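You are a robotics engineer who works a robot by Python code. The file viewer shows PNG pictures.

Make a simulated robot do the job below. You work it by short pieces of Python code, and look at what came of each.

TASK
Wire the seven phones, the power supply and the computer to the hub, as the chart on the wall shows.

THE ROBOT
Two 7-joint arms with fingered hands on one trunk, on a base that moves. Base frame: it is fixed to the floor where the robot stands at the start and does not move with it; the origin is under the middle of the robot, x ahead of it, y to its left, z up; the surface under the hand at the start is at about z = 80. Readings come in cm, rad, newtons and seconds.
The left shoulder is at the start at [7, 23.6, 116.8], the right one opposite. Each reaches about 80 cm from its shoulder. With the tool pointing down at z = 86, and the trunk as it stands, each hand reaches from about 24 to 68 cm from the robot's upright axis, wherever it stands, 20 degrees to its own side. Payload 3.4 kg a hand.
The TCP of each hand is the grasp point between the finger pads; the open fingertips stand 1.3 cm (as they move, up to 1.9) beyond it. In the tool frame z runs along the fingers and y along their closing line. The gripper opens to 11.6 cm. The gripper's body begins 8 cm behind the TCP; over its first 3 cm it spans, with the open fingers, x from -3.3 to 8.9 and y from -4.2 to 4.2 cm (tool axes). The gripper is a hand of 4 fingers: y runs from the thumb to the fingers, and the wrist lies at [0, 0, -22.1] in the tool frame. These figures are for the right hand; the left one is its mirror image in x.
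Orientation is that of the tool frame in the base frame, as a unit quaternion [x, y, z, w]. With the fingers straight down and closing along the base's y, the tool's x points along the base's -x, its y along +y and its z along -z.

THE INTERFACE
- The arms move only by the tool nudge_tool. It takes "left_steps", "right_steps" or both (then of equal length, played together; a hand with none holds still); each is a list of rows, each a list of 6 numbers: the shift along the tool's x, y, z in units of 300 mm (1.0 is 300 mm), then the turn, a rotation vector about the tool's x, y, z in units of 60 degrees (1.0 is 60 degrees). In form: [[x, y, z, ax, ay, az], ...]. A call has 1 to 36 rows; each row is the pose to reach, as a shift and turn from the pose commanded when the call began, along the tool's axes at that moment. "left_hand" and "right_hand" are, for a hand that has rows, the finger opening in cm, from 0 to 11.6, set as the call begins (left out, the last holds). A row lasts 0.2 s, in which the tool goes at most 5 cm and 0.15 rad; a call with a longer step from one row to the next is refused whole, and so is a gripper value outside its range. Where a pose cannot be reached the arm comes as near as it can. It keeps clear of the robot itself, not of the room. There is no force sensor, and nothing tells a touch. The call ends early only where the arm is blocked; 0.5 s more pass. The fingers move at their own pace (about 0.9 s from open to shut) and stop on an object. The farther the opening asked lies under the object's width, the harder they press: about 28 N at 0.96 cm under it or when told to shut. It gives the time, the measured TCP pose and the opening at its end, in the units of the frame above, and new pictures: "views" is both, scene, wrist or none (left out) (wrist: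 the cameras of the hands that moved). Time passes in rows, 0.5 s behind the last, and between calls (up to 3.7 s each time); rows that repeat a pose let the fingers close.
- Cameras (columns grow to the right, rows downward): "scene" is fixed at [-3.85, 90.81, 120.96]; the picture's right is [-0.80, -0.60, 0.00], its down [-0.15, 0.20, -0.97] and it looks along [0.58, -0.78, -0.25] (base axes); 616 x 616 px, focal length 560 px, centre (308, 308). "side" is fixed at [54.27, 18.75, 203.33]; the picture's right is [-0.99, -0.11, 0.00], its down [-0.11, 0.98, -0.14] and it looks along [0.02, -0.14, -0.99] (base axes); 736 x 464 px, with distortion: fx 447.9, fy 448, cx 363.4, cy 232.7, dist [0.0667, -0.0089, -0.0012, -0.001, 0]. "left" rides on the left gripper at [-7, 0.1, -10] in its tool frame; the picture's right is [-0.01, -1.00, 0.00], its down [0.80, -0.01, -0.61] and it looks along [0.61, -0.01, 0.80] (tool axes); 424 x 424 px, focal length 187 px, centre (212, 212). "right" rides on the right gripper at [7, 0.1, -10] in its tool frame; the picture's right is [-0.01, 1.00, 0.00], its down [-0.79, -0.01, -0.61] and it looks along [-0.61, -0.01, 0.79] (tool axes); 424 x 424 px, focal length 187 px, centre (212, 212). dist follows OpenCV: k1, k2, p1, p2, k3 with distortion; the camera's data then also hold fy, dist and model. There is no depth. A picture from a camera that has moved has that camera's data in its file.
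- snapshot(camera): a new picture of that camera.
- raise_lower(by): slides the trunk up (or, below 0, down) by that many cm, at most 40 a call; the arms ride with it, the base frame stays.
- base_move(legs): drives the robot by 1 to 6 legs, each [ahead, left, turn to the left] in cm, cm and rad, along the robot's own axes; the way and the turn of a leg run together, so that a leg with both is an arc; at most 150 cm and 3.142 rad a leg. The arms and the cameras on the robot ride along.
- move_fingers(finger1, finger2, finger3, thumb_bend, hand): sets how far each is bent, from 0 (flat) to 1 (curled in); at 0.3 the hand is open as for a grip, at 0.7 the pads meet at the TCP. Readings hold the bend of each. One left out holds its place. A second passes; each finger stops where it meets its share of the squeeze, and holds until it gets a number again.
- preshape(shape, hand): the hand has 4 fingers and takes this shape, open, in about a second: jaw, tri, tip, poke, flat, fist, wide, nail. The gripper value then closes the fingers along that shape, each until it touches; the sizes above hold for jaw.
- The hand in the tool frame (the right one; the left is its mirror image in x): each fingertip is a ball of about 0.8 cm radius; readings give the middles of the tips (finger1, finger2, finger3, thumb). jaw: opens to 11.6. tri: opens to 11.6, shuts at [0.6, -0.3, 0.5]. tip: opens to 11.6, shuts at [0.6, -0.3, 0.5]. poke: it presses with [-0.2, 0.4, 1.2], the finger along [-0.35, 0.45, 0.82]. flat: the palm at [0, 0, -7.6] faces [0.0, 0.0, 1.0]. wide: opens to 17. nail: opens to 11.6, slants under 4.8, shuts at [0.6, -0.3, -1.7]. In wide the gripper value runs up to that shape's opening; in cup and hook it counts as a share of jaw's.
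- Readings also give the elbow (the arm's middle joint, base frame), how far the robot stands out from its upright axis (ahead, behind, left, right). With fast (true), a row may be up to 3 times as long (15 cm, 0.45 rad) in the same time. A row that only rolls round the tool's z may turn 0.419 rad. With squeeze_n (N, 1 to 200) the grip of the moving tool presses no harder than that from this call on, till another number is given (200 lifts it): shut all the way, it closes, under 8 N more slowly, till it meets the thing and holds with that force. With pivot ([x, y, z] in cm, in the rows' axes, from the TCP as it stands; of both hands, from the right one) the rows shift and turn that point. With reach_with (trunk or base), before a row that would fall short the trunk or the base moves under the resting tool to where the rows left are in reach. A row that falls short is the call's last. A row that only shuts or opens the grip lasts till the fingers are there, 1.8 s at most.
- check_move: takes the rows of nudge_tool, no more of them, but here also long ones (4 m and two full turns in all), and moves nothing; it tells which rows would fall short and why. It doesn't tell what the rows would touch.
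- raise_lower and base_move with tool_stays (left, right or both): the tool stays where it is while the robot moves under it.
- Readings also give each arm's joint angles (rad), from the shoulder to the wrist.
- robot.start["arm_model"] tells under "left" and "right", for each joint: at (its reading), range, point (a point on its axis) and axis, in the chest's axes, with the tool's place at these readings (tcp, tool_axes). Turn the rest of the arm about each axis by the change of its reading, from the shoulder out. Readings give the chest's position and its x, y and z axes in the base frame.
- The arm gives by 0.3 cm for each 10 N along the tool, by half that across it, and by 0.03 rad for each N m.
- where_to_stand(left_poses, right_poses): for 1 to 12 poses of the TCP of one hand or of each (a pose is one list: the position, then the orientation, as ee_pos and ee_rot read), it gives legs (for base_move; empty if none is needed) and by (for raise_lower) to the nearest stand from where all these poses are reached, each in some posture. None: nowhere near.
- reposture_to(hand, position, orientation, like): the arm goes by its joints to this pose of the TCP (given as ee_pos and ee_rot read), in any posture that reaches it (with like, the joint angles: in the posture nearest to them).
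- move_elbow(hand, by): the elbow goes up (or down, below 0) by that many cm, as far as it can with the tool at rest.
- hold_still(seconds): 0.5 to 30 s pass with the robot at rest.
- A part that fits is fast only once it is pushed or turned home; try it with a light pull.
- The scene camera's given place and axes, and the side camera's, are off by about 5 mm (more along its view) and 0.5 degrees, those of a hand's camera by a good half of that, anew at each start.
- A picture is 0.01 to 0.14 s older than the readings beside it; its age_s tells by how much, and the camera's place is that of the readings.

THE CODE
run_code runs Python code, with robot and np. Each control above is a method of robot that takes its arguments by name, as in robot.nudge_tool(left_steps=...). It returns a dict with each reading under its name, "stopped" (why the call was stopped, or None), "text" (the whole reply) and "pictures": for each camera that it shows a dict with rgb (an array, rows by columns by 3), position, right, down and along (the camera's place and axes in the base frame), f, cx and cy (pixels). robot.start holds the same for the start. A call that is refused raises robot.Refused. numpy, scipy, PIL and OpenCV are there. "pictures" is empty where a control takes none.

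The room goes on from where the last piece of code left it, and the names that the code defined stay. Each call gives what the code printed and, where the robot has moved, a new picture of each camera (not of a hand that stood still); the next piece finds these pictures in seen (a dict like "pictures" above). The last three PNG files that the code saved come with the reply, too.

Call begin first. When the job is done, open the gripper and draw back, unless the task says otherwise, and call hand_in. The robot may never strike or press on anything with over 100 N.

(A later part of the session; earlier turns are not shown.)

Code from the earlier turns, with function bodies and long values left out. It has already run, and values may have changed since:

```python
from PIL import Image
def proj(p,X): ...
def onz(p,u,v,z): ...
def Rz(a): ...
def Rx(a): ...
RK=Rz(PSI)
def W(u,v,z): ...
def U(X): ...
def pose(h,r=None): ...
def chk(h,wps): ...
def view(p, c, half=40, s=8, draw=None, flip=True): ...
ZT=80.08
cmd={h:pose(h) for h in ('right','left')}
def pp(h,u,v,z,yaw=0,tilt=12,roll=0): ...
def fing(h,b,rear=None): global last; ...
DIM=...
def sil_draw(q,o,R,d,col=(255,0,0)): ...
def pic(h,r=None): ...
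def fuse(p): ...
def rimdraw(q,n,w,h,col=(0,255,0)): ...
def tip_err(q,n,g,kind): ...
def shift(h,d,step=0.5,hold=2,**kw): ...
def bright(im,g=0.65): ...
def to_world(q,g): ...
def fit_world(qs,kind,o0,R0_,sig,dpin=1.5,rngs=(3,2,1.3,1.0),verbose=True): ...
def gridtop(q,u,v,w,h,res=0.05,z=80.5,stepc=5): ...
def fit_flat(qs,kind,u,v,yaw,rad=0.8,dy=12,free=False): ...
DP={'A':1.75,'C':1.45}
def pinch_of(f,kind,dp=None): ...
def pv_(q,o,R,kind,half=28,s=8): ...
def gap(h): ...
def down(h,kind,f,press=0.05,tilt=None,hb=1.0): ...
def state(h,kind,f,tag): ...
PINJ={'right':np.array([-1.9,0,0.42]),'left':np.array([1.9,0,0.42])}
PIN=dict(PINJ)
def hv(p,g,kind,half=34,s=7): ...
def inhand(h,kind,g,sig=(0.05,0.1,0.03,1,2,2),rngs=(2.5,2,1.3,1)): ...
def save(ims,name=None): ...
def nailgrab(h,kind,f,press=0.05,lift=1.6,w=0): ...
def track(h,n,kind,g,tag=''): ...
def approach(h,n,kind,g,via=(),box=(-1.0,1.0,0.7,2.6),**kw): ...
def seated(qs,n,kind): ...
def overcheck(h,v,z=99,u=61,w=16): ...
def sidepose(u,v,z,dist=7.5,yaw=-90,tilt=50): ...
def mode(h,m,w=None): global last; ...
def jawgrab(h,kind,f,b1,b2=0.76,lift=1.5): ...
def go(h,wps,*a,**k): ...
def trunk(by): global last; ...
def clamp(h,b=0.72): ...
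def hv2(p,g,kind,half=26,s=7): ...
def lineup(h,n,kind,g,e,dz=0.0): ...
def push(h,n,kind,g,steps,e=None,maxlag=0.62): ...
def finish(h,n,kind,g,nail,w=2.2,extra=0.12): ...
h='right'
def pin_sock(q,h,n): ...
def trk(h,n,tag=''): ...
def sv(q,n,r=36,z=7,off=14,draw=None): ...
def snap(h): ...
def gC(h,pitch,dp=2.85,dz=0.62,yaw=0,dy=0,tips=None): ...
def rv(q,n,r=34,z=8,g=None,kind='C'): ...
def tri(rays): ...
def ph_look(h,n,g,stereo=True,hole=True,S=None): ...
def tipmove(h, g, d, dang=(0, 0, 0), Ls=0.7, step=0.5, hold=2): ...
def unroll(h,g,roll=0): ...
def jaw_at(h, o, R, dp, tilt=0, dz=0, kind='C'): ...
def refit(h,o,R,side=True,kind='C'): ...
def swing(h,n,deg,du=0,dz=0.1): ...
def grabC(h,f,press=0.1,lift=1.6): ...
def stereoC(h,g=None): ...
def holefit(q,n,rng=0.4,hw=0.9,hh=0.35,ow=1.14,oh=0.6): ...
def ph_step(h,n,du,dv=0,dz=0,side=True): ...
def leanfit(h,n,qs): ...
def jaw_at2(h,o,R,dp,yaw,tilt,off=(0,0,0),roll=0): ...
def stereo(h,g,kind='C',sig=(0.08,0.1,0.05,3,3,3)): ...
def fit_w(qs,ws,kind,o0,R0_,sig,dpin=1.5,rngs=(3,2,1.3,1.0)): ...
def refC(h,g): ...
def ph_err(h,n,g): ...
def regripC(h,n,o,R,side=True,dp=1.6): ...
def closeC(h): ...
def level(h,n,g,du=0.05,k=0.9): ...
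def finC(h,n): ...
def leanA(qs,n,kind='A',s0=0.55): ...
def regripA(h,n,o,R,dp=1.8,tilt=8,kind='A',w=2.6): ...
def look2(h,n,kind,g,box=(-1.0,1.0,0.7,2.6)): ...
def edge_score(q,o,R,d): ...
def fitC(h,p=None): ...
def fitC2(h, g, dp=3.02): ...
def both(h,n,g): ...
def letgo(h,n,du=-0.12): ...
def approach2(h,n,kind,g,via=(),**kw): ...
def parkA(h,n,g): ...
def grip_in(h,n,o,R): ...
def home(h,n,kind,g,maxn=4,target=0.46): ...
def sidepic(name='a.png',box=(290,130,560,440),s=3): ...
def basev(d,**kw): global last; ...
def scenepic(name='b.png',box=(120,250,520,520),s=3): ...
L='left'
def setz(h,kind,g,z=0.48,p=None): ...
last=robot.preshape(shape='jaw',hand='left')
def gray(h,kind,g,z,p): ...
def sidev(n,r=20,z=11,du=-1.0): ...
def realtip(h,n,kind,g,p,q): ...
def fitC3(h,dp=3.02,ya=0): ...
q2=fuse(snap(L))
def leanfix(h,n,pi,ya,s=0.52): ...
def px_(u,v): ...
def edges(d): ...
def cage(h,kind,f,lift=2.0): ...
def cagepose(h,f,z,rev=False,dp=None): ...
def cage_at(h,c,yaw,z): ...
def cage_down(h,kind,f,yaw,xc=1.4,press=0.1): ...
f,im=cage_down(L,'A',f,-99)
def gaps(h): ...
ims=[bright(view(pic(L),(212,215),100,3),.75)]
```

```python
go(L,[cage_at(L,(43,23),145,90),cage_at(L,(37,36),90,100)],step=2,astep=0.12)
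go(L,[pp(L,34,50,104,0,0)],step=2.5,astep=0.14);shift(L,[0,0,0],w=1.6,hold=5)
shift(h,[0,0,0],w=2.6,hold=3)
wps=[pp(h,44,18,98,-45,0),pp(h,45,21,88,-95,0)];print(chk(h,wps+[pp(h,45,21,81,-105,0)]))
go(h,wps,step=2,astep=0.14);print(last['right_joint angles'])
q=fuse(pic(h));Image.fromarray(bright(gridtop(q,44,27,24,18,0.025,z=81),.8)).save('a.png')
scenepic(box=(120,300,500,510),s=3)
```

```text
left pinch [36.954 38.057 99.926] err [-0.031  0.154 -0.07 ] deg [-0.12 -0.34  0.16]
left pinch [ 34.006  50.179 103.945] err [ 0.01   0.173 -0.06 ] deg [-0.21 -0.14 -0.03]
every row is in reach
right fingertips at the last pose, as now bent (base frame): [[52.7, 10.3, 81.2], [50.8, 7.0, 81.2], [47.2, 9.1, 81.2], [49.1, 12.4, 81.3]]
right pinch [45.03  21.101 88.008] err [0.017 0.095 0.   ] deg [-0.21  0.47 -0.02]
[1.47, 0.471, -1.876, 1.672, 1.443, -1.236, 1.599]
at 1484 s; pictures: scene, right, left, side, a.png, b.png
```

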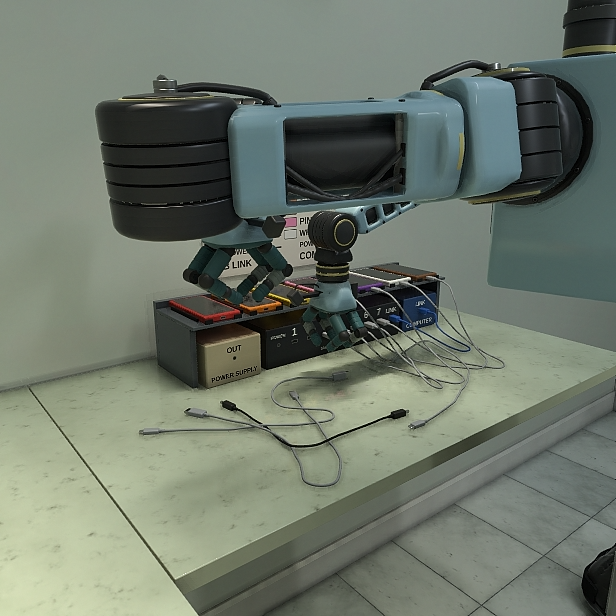

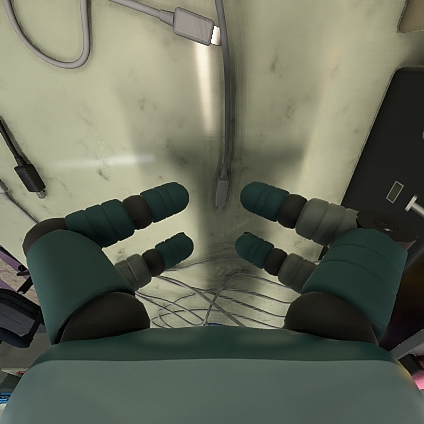

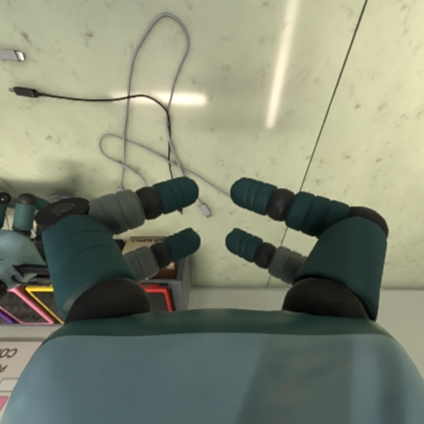

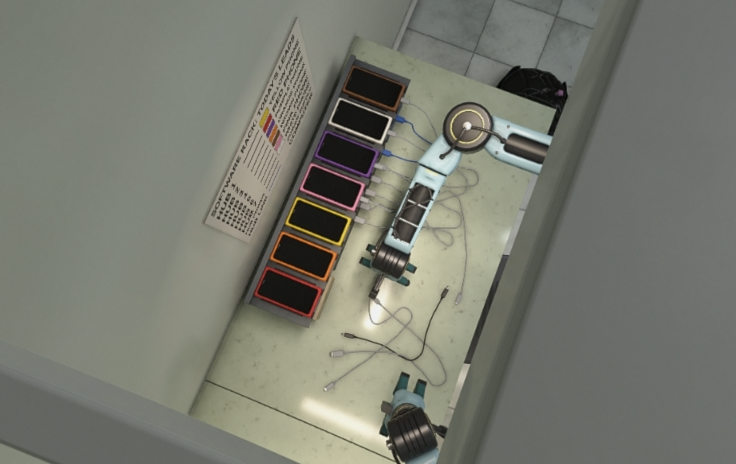

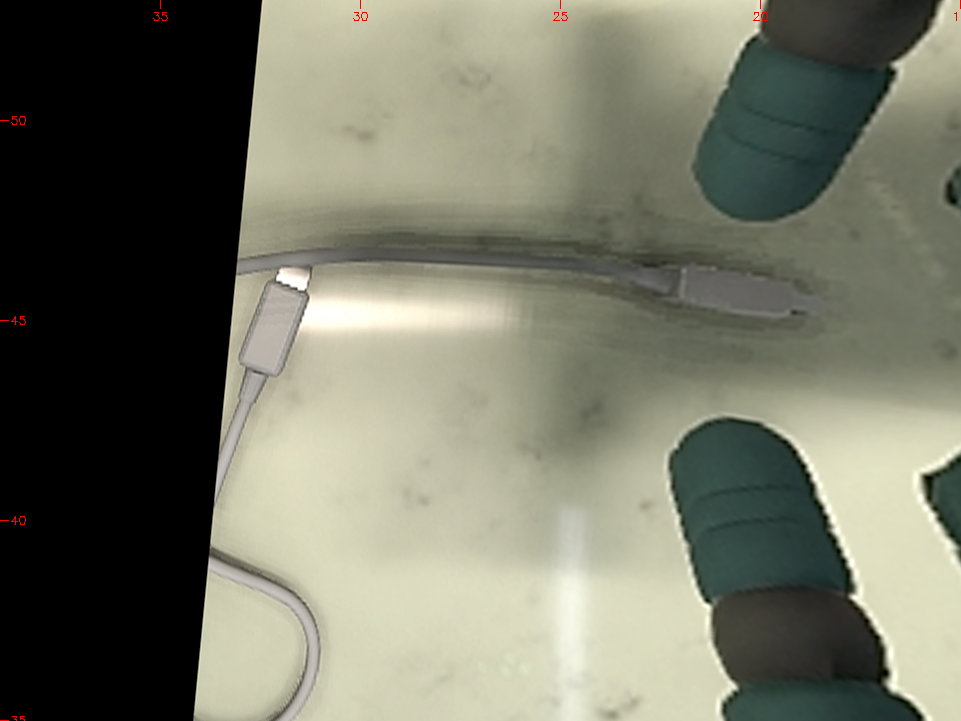

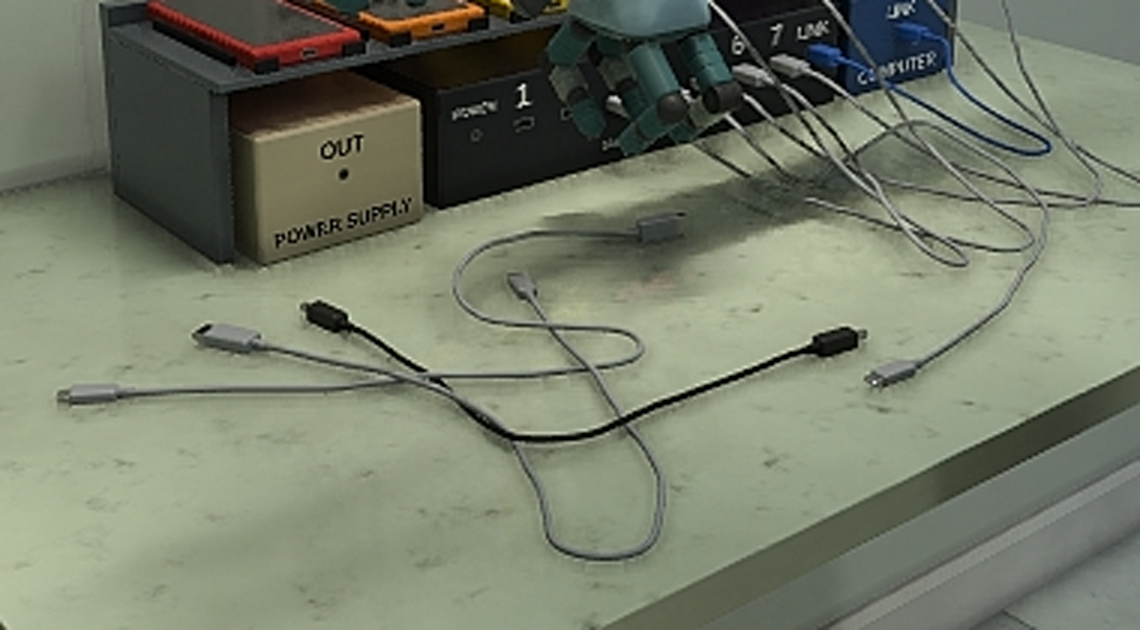

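```python
o,R=fit_world([q],'A',W(45.45,19.55,ZT+0.77),RK@Rz(np.radians(-98))@Rx(np.pi/2),(0.3,0.02,0.3,5,4,2),rngs=(3,2,1.3,1));print(U(o))
f=np.array([*U(o)[:2],-98.0])
shift(h,[0,0,0],w=3.4,hold=3)
go(h,[pp(h,*pinch_of(f,'A',-2.4),84.5,-98,0),pp(h,*pinch_of(f,'A',-2.4),82.05,-98,0)],step=0.7)
ims=[bright(view(pic(h),(212,175),55,5),.7)]
for du in (1.8,0.6,0.5):
    shift(h,[du,-0.14*du,0],step=0.25);ims.append(bright(view(pic(h),(212,175),55,5),.7))
save(ims[1:])
```

```text
fit: shift [ 0.014 -0.001 -0.103] roll,pitch,yaw [ 0.  -2.2 -0.9] n [66] med px 0.09
[45.492 19.532 80.826]
right pinch [44.972 17.205 82.064] err [-0.199  0.048  0.01 ] deg [-0.1   0.24  0.19]
at 1493 s; pictures: scene, right, side, p3.png
```

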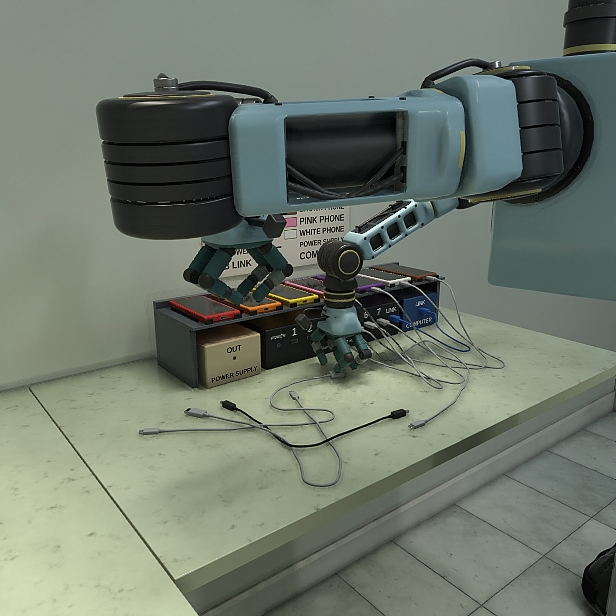

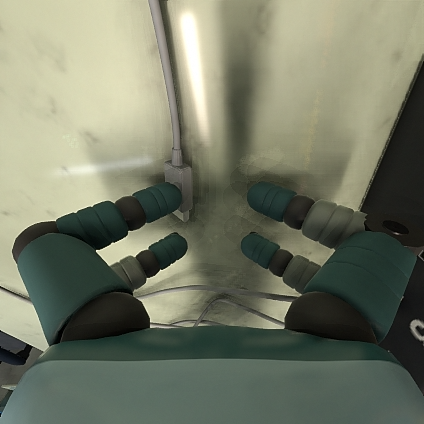

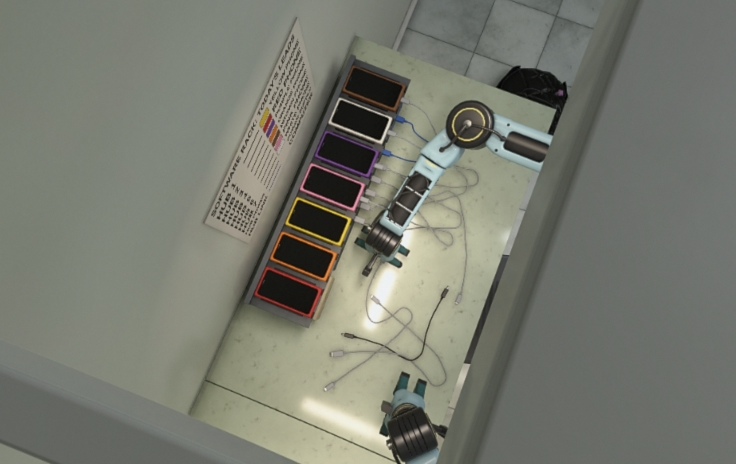

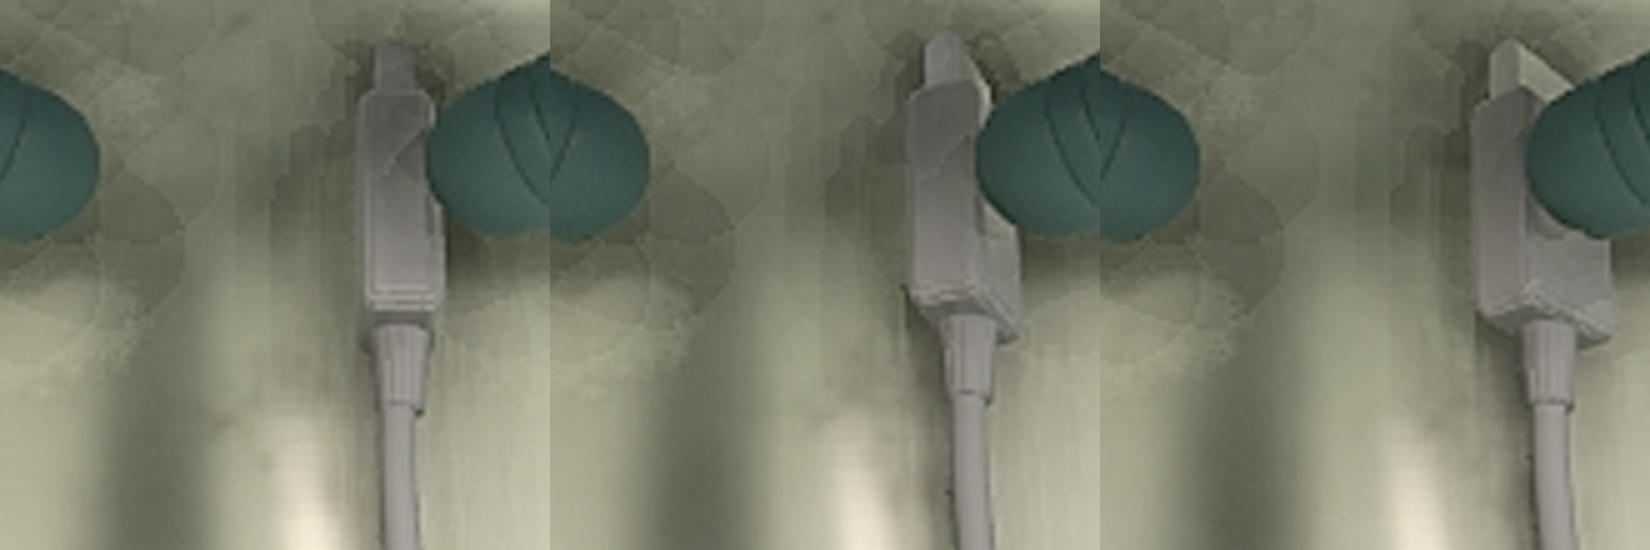

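```python
ims=[]
shift(h,[0.25,-0.03,-0.25],step=0.2);ims.append(bright(view(pic(h),(200,175),45,5),.7))
shift(h,[0.1,0,-0.2],step=0.2,hold=6);ims.append(bright(view(pic(h),(200,175),45,5),.7))
shift(h,[0,0,0.5],step=0.15);ims.append(bright(view(pic(h),(200,175),45,5),.7))
shift(h,[0,0,0.6],step=0.2,hold=4);ims.append(bright(view(pic(h),(200,175),45,5),.7))
save(ims);scenepic(box=(120,300,500,510),s=3)
```

```text
at 1500 s; pictures: scene, right, side, p4.png, b.png
```

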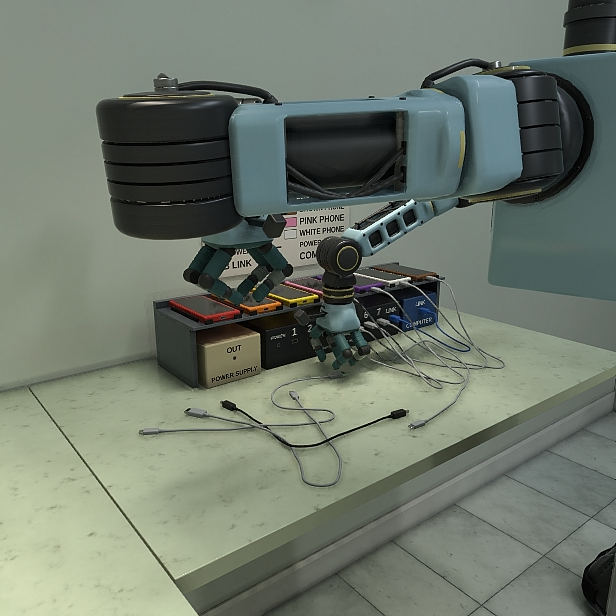

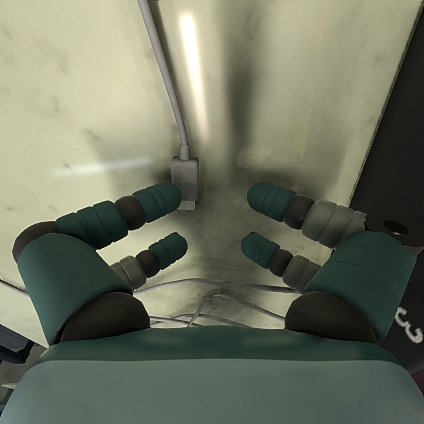

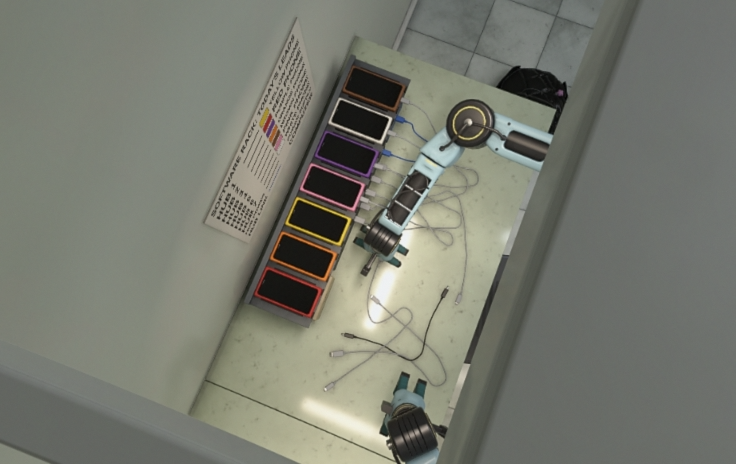

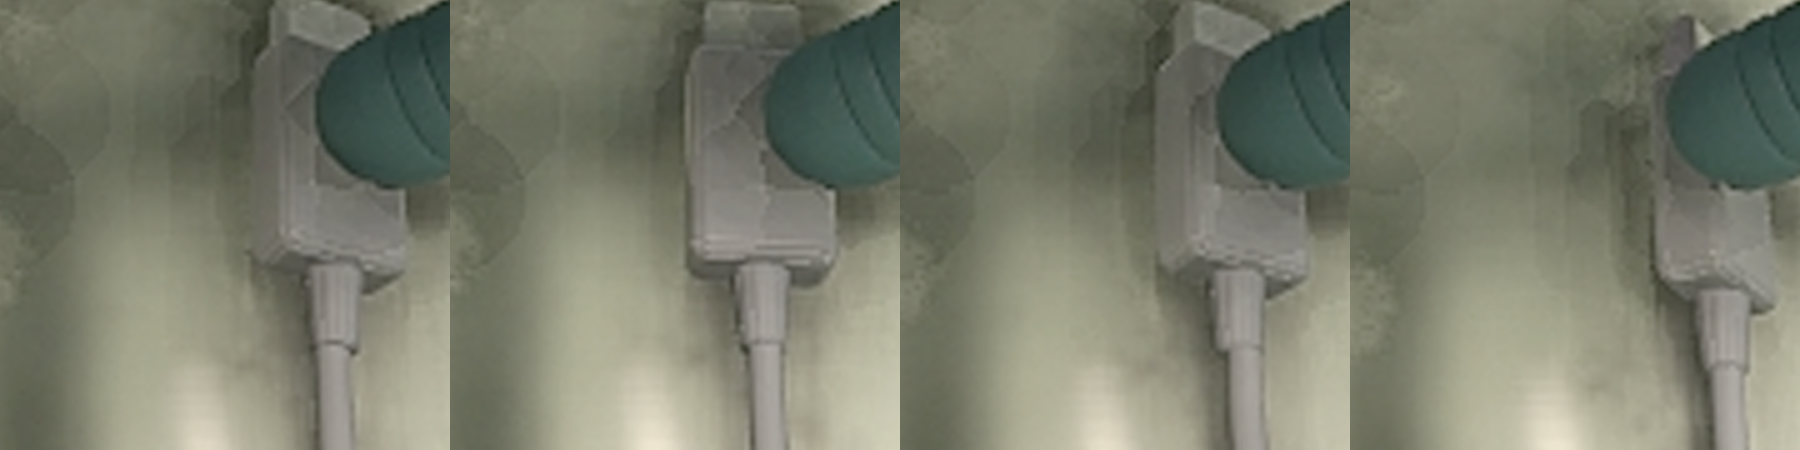

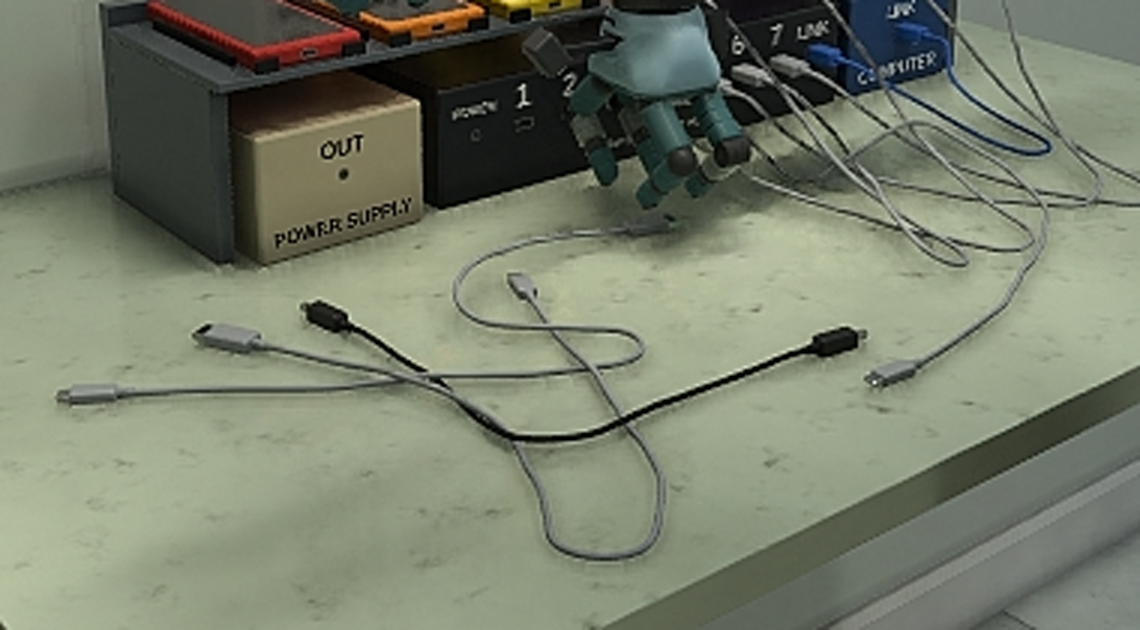

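```python
ims=[]
for k in range(3):
    last=robot.hold_still(seconds=1.0);ims.append(bright(view(snap(h),(200,175),45,5),.7))
shift(h,[-1.0,0,1.0],step=0.4,hold=4);ims.append(bright(view(pic(h),(200,175),45,5),.7));save(ims)
```

```text
at 1505 s; pictures: scene, right, side, p5.png
```

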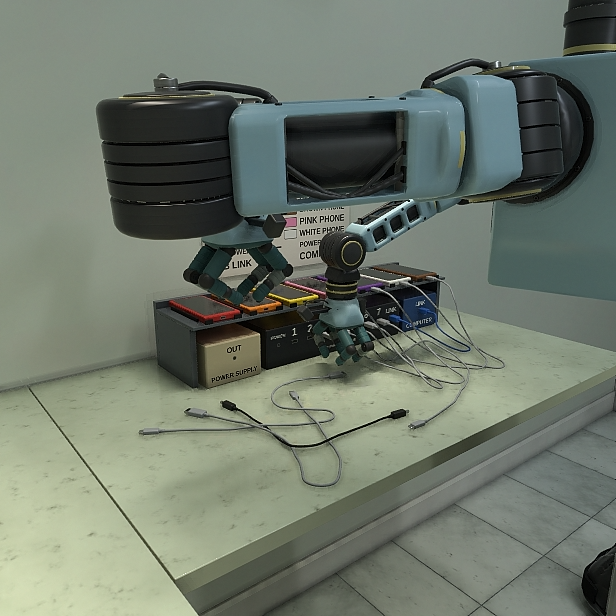

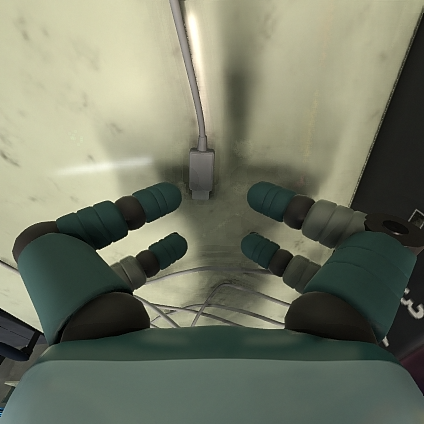

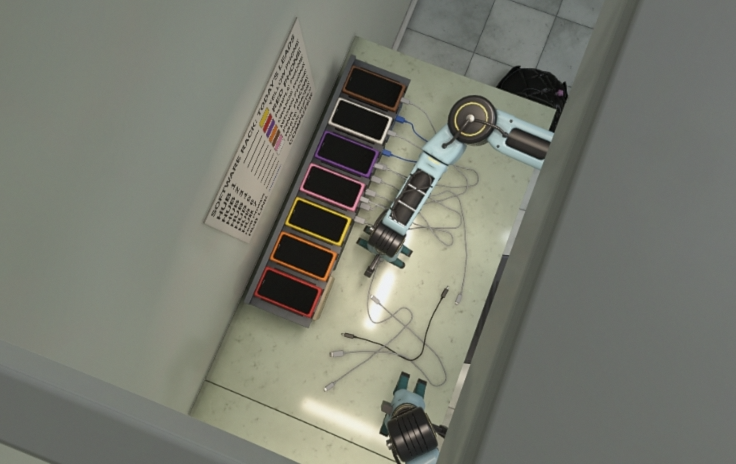

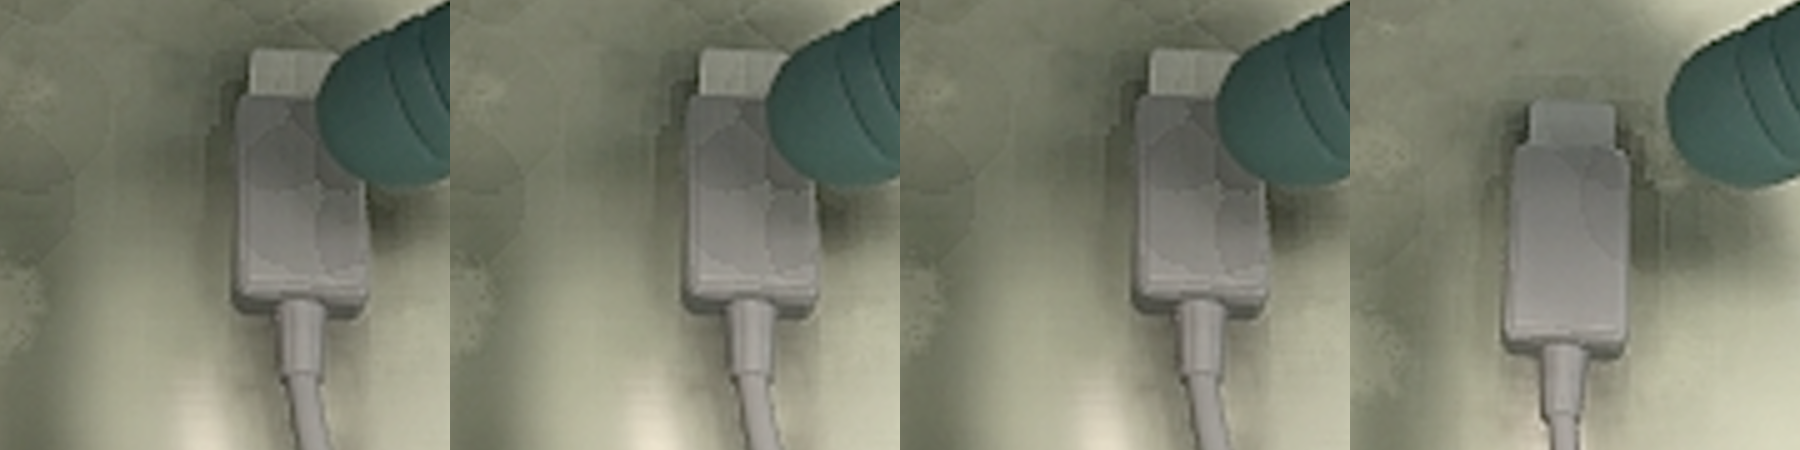

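```python
DP['A']=1.8
q=fuse(pic(h));c=np.array([200,175])+45-np.array([1572-1350,147])/5;X=U(onz(q,c[0],c[1],ZT+0.88));print(X)
f,(o,R)=fit_flat([q],'A',X[0],X[1],-101,rad=0.4,dy=6);print(f)
shift(h,[0,0,0],w=2.6,hold=3)
go(h,pp(h,*pinch_of(f,'A'),83.5,f[2],0),step=0.8)
q=fuse(pic(h));f,(o,R)=fit_flat([q],'A',*f,rad=0.3,dy=3);print(f);im0=pv_(q,o,R,'A',34,7)
g,ims=nailgrab(h,'A',f,press=0.15,lift=1.0);save([im0]+ims)
```

```text
[46.869 19.284 80.96 ]
[  46.849   19.238 -102.431]
right pinch [47.226 21.241 83.447] err [-0.013  0.249 -0.05 ] deg [ 0.08 -0.08  0.14]
[  46.859   19.433 -100.881]
pinch in plug frame [-2.01 -0.07  1.27] yaw -101.0
down [-1.71 -0.1   0.29] read-cmd z 0.08
shut [ 1.45 -1.76 -1.47 -1.74] [ 0.66 -1.72 -0.67 -1.72]
in hand: shift [-0.048 -0.067  0.119] roll,pitch,yaw [1.2 0.4 1.7] n 39 med px 0.14
  pinch in plug [-1.69 -0.04  0.24] gaps 1.32 -0.27 pitch in hand 0.3
at 1513 s; pictures: scene, right, side, p6.png
```

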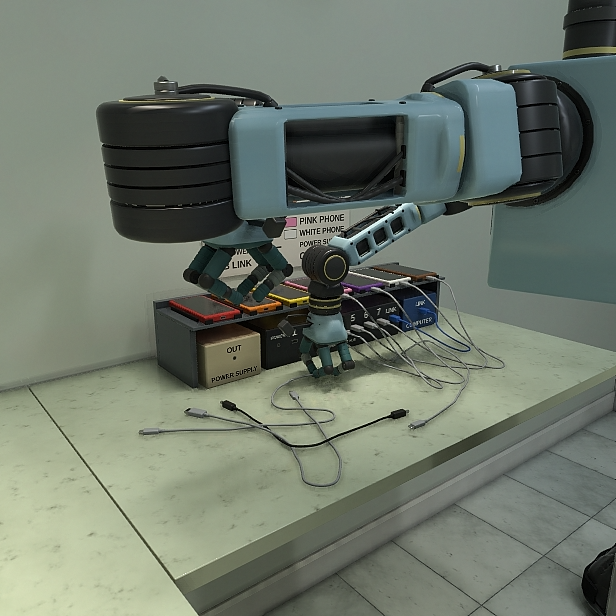

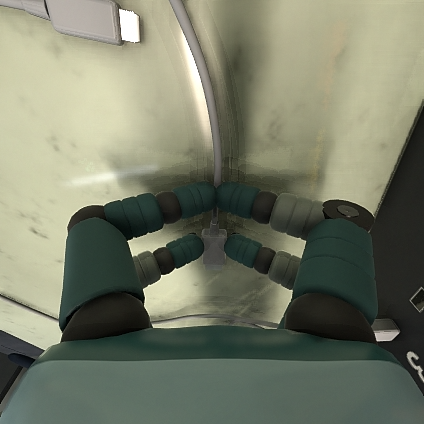

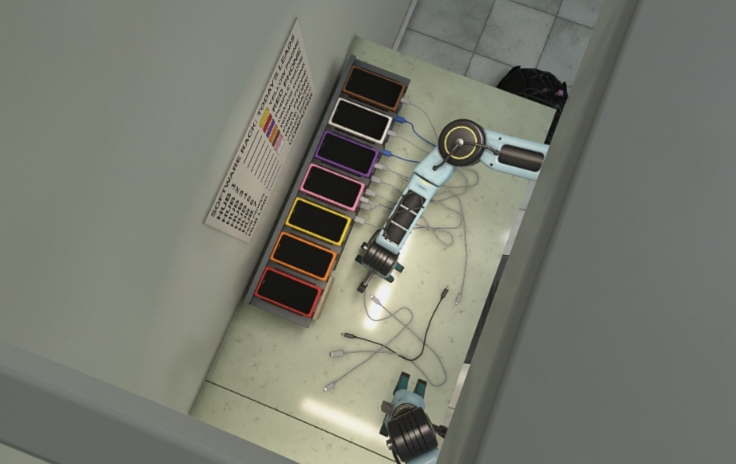

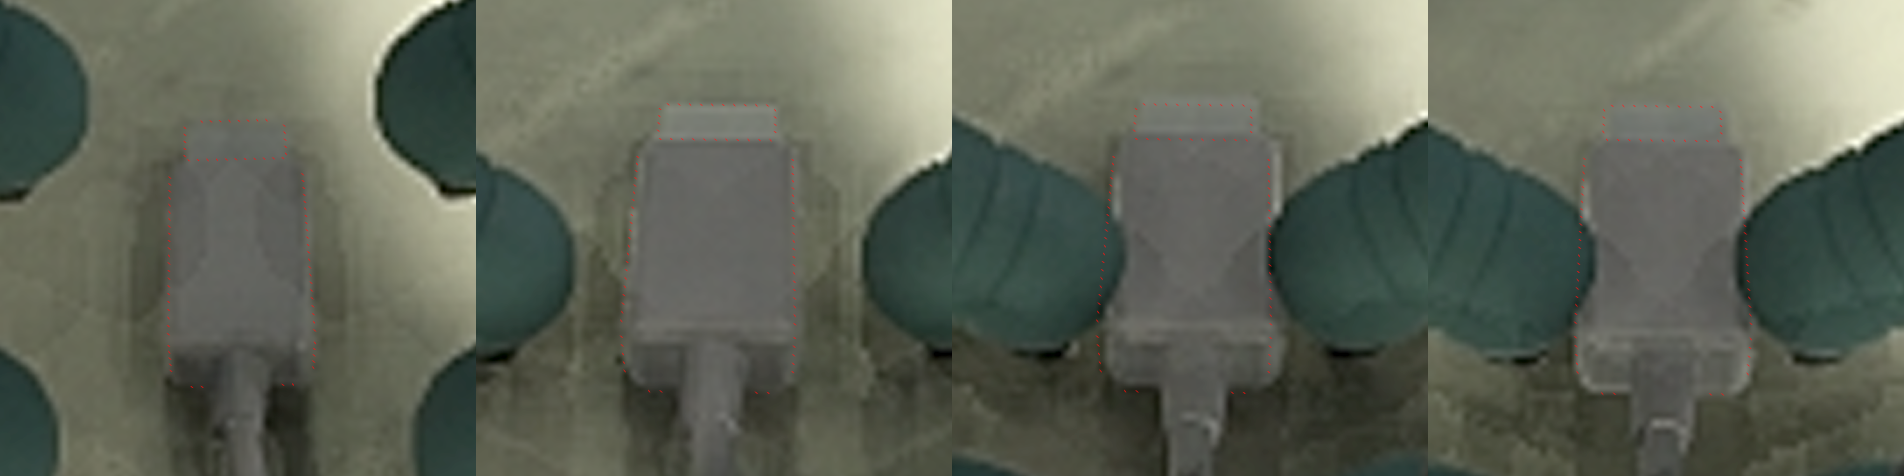

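```python
n='1'
g,im0=setz(h,'A',g,z=0.42)
wps=[pp(h,47,20,83.5,-80,0),pp(h,47.5,19.5,84.5,-50,0),pp(h,49.5,20.5,85.3,-20,0),pp(h,52,22,85.4,0,0)]
print(chk(h,wps));go(h,wps[:2],step=0.5,astep=0.05);print(gaps(h));go(h,wps[2:],step=0.5,astep=0.05)
g,im1=setz(h,'A',g,z=0.42);save([im0,im1]);scenepic(box=(120,300,500,510),s=3)
```

```text
in hand: shift [-0.017  0.013  0.   ] roll,pitch,yaw [ 0.2 -1.3 -1.1] n 39 med px 0.11
in hand: shift [-0.002  0.002  0.   ] roll,pitch,yaw [ 0.1 -0.3 -0.1] n 41 med px 0.11
  pinch in plug [-1.85 -0.06  0.42] gaps 1.32 -0.27 pitch in hand -1.3
every row is in reach
right fingertips at the last pose, as now bent (base frame): [[52.5, 8.9, 85.5], [56.4, 8.6, 85.7], [55.6, 5.9, 85.7], [52.2, 7.7, 85.5]]
right pinch [47.422 19.648 84.594] err [-0.072  0.148  0.09 ] deg [-0.22  0.07 -0.32]
(np.float64(1.32), np.float64(-0.27))
right pinch [51.985 21.954 85.399] err [-0.007 -0.051 -0.01 ] deg [-0.2  -0.26 -0.03]
in hand: shift [-0.    -0.044  0.   ] roll,pitch,yaw [-0.1  0.1 -0.1] n 51 med px 0.37
in hand: shift [-0. -0.  0.] roll,pitch,yaw [-0.1  0.   0.1] n 52 med px 0.36
  pinch in plug [-1.85 -0.01  0.42] gaps 1.32 -0.27 pitch in hand -1.2
at 1522 s; pictures: scene, right, side, p0.png, b.png
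```

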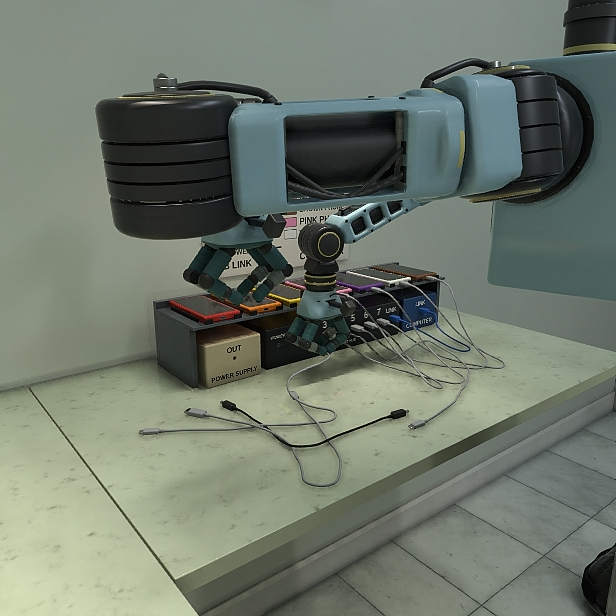

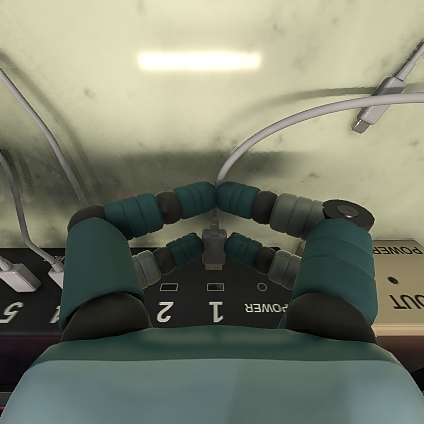

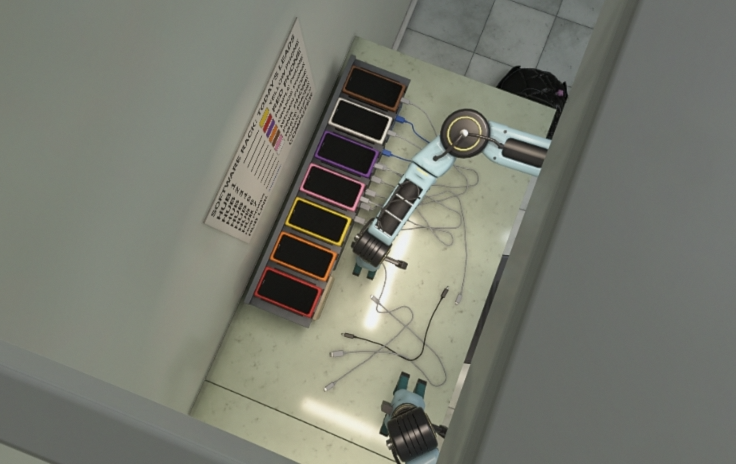

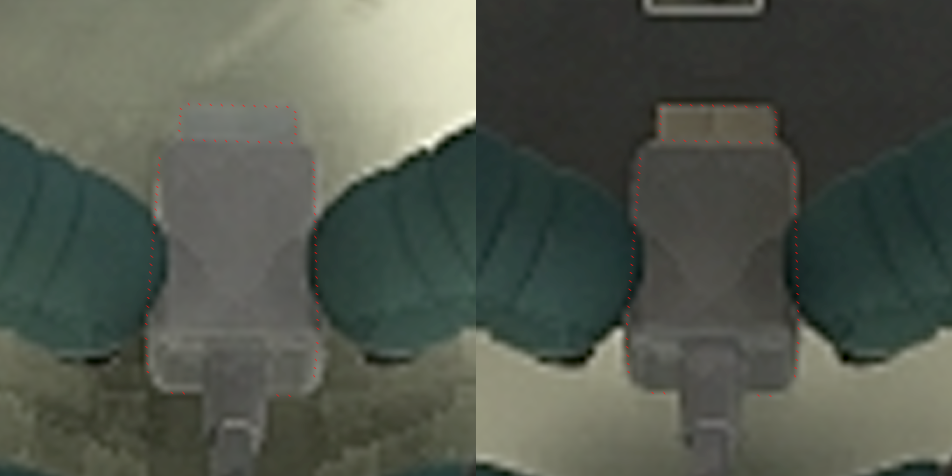

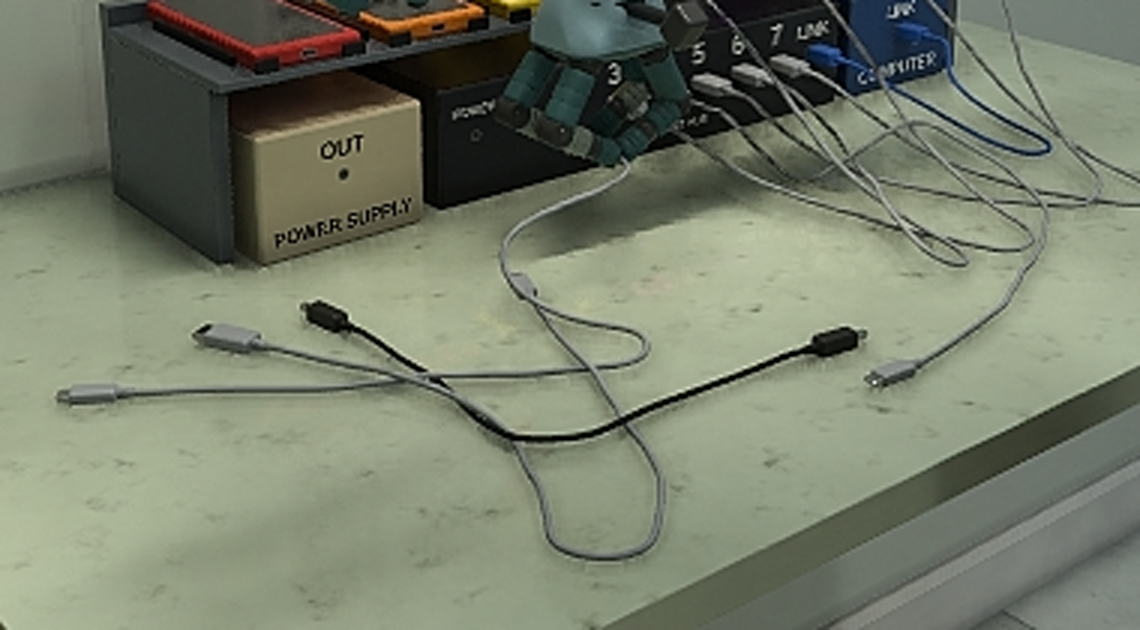

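```python
def spread():
    global last
    last=robot.preshape(shape='jaw',hand='left');PIN['left']=PINJ['left'];fing('left',0.12,0.12);fing('left',0.12,0.12)
spread()
wps=[pp(L,40,52,100,-70,30),sidepose(44,24,93,16),sidepose(45.3,22,87.8,13.5)]
go(L,wps[:2],astep=0.14);go(L,wps[2:],step=1.2)
DP['A']=1.85
g,e,im=approach2(h,n,'A',g)
q2=fuse(snap(L));o,R=to_world(fuse(snap(h)),g)
save([im,bright(view(q2,proj(q2,o-R[:,0]*0.2)[0],22,13,sil_draw(q2,o,R,DIM['A'])+rimdraw(q2,n,1.4,0.66)),.7)])
```

```text
left tips [ 1.98  7.75 -0.1 ] [ 1.92 -7.83 -0.2 ] gap 13.98 bend [0.17, 0.17, 0.17, 0.16]
left tips [ 1.93  8.21 -0.35] [ 1.88 -8.22 -0.36] gap 14.83 bend [0.13, 0.12, 0.12, 0.16]
left pinch [43.953 38.531 93.204] err [-0.048  0.076  0.02 ] deg [ 0.07  0.15 -0.07]
!! ['left hand out of reach, approached as far as the arm can: row 6 (row 6: joint 7 at its end (1 is at the shoulder); short by 0.8 cm and 0.0 rad)']
left pinch [45.129 34.331 88.523] err [-0.176  0.376  0.54 ] deg [0.1  0.19 0.01]
Traceback (most recent call last):
  File "code295", line 6, in <module>
    go(L,wps[:2],astep=0.14);go(L,wps[2:],step=1.2)
                             ~~^^^^^^^^^^^^^^^^^^^^
  File "code78", line 5, in go
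    if r['bad']: raise RuntimeError('move fell short')
                 ^^^^^^^^^^^^^^^^^^^^^^^^^^^^^^^^^^^^^
RuntimeError: move fell short
at 1532 s; pictures: scene, left, side
```

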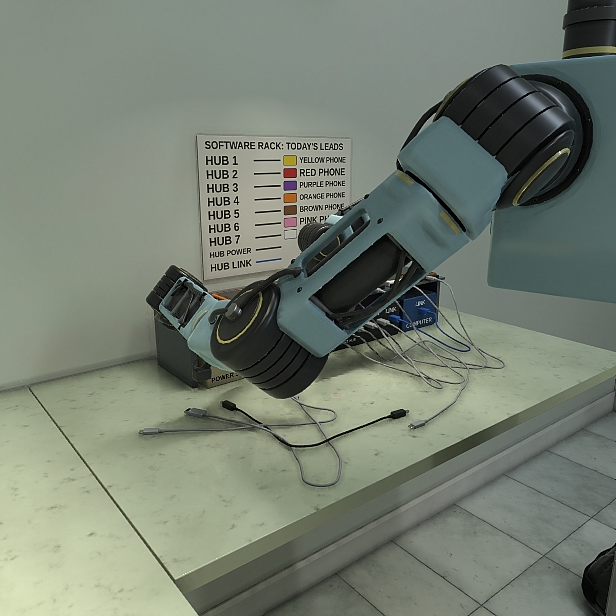

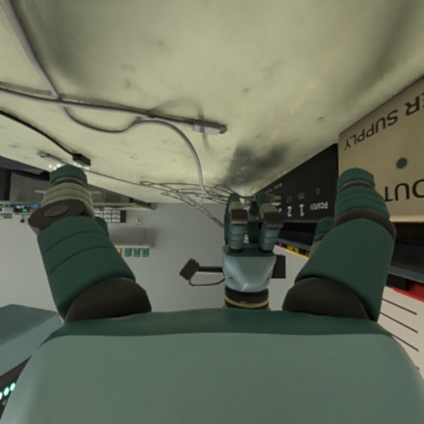

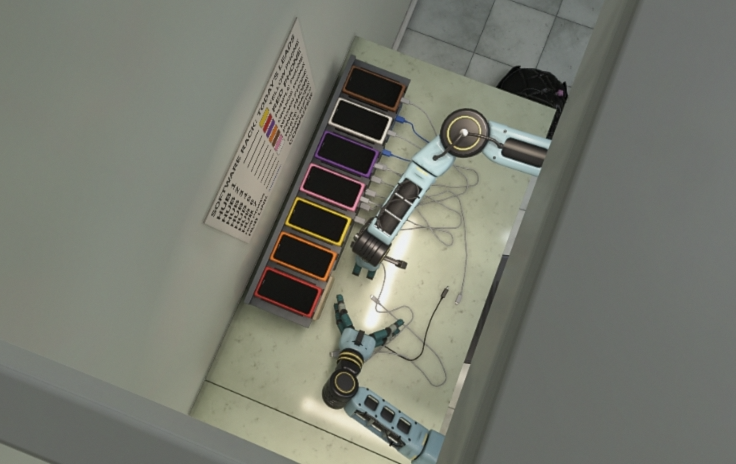

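```python
cmd[L]=pose(L);print('left elbow',U(np.array(last['left_elbow'])))
DP['A']=1.85
g,e,im=approach2(h,n,'A',g)
q2=fuse(snap(L));o,R=to_world(fuse(snap(h)),g)
save([im,bright(view(q2,proj(q2,o-R[:,0]*0.2)[0],22,13,sil_draw(q2,o,R,DIM['A'])+rimdraw(q2,n,1.4,0.66)),.7)])
```

```text
left elbow [ 14.931  56.891 103.59 ]
right pinch [53.773 22.078 85.288] err [0.02  0.007 0.094] deg [ 0.15  0.02 -0.03]
in hand: shift [-0.    0.01  0.  ] roll,pitch,yaw [-0.1 -0.4  0.2] n 58 med px 0.18
  gaps 1.32 -0.27 pinch in plug [-1.84 -0.02  0.42]
 tip vs 1: seen [-1.35 -0.04  0.08] read [-1.33  0.04  0.11] cmd [-1.3   0.02  0.04] ang [ 0.  -0.4  0.1] r2 0.79
at 1533 s; pictures: scene, right, side, p1.png
```

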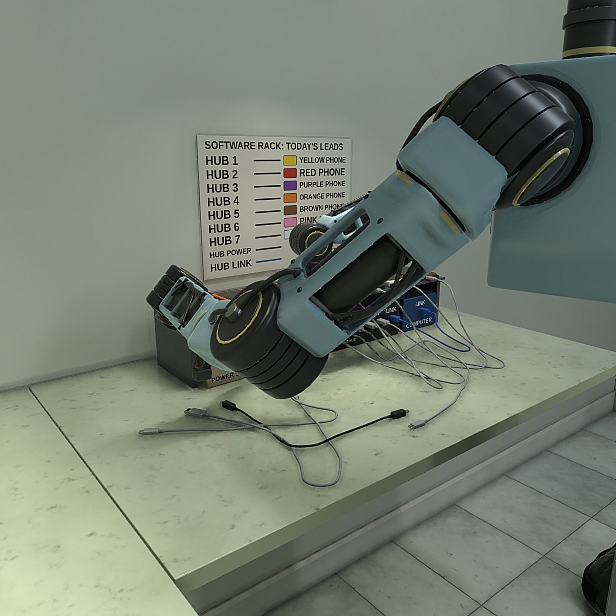

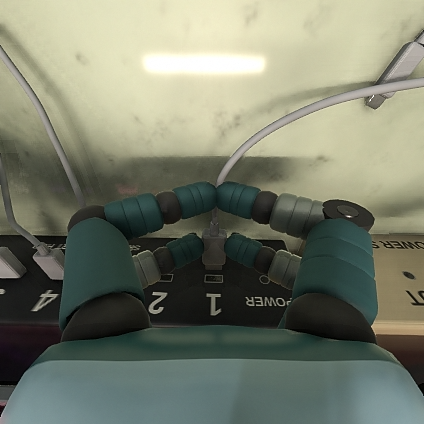

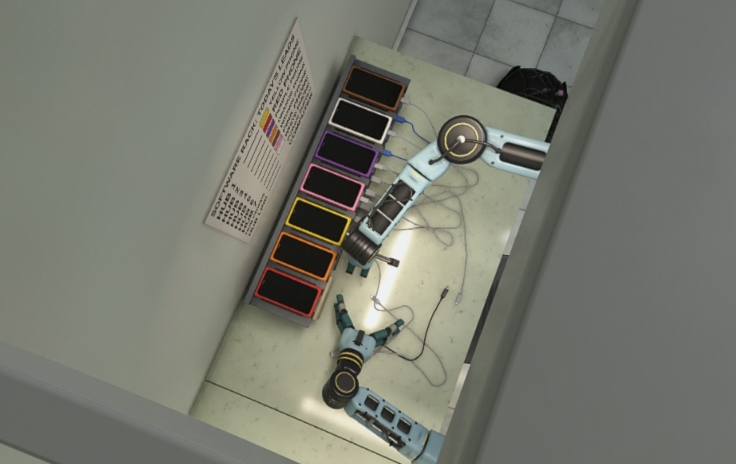

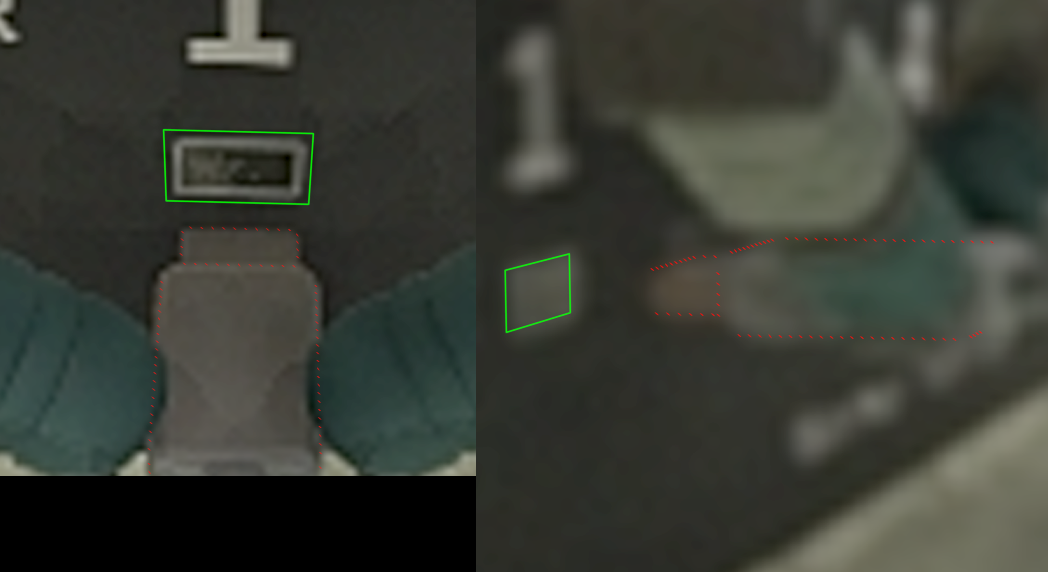

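```python
e,im=lineup(h,n,'A',g,e,0.0);ims=[im]
def enterA(h,n,g,e,steps):
    ims=[];dep=-1
    for k,du in enumerate(steps):
        shift(h,[du,-0.6*e[1] if k==0 else 0,0],step=0.25,hold=1);p,q,e=track(h,n,'A',g,'push');g2=realtip(h,n,'A',g,p,q);ims.append(hv2(p,g2,'A'))
        e2,a2=tip_err(q,n,g2,'A');dep=e2[0]
        if abs(a2[1])>4 or e[0]-dep>0.2 or tip_err({'tcp':cmd[h]},n,g,'A')[0][0]-e[0]>0.2 or dep>0.38:break
    return e,g2,dep,ims
e,g2,dep,im2=enterA(h,n,g,e,(0.25,0.16,0.14))
save(ims+im2+[sidev(n)])
```

```text
gap tip seen [-0.64 -0.04  0.04] cmd [-0.55  0.06 -0.03] lag [ 0.09  0.1  -0.08] m 0.99
gap tip seen [-0.19 -0.03  0.05] cmd [-0.11  0.09 -0.07] lag [ 0.08  0.13 -0.12] m 0.97
push tip seen [ 0.07 -0.    0.01] cmd [ 0.14  0.11 -0.07] lag [ 0.07  0.12 -0.08] m 0.97
in hand: shift [-0.065  0.005  0.   ] roll,pitch,yaw [-0.1 -2.9 -0.5] n 54 med px 0.12
     real tip [ 0.   -0.02  0.15] ang [-0.1 -3.4 -0.4]
push tip seen [ 0.19 -0.02 -0.02] cmd [ 0.3   0.11 -0.07] lag [ 0.11  0.14 -0.05] m 0.98
in hand: shift [-0.13   0.009  0.   ] roll,pitch,yaw [-0.  -4.6  0.5] n 59 med px 0.29
     real tip [0.05 0.01 0.21] ang [ 0.  -5.2  0.6]
at 1536 s; pictures: scene, right, side, p2.png
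```

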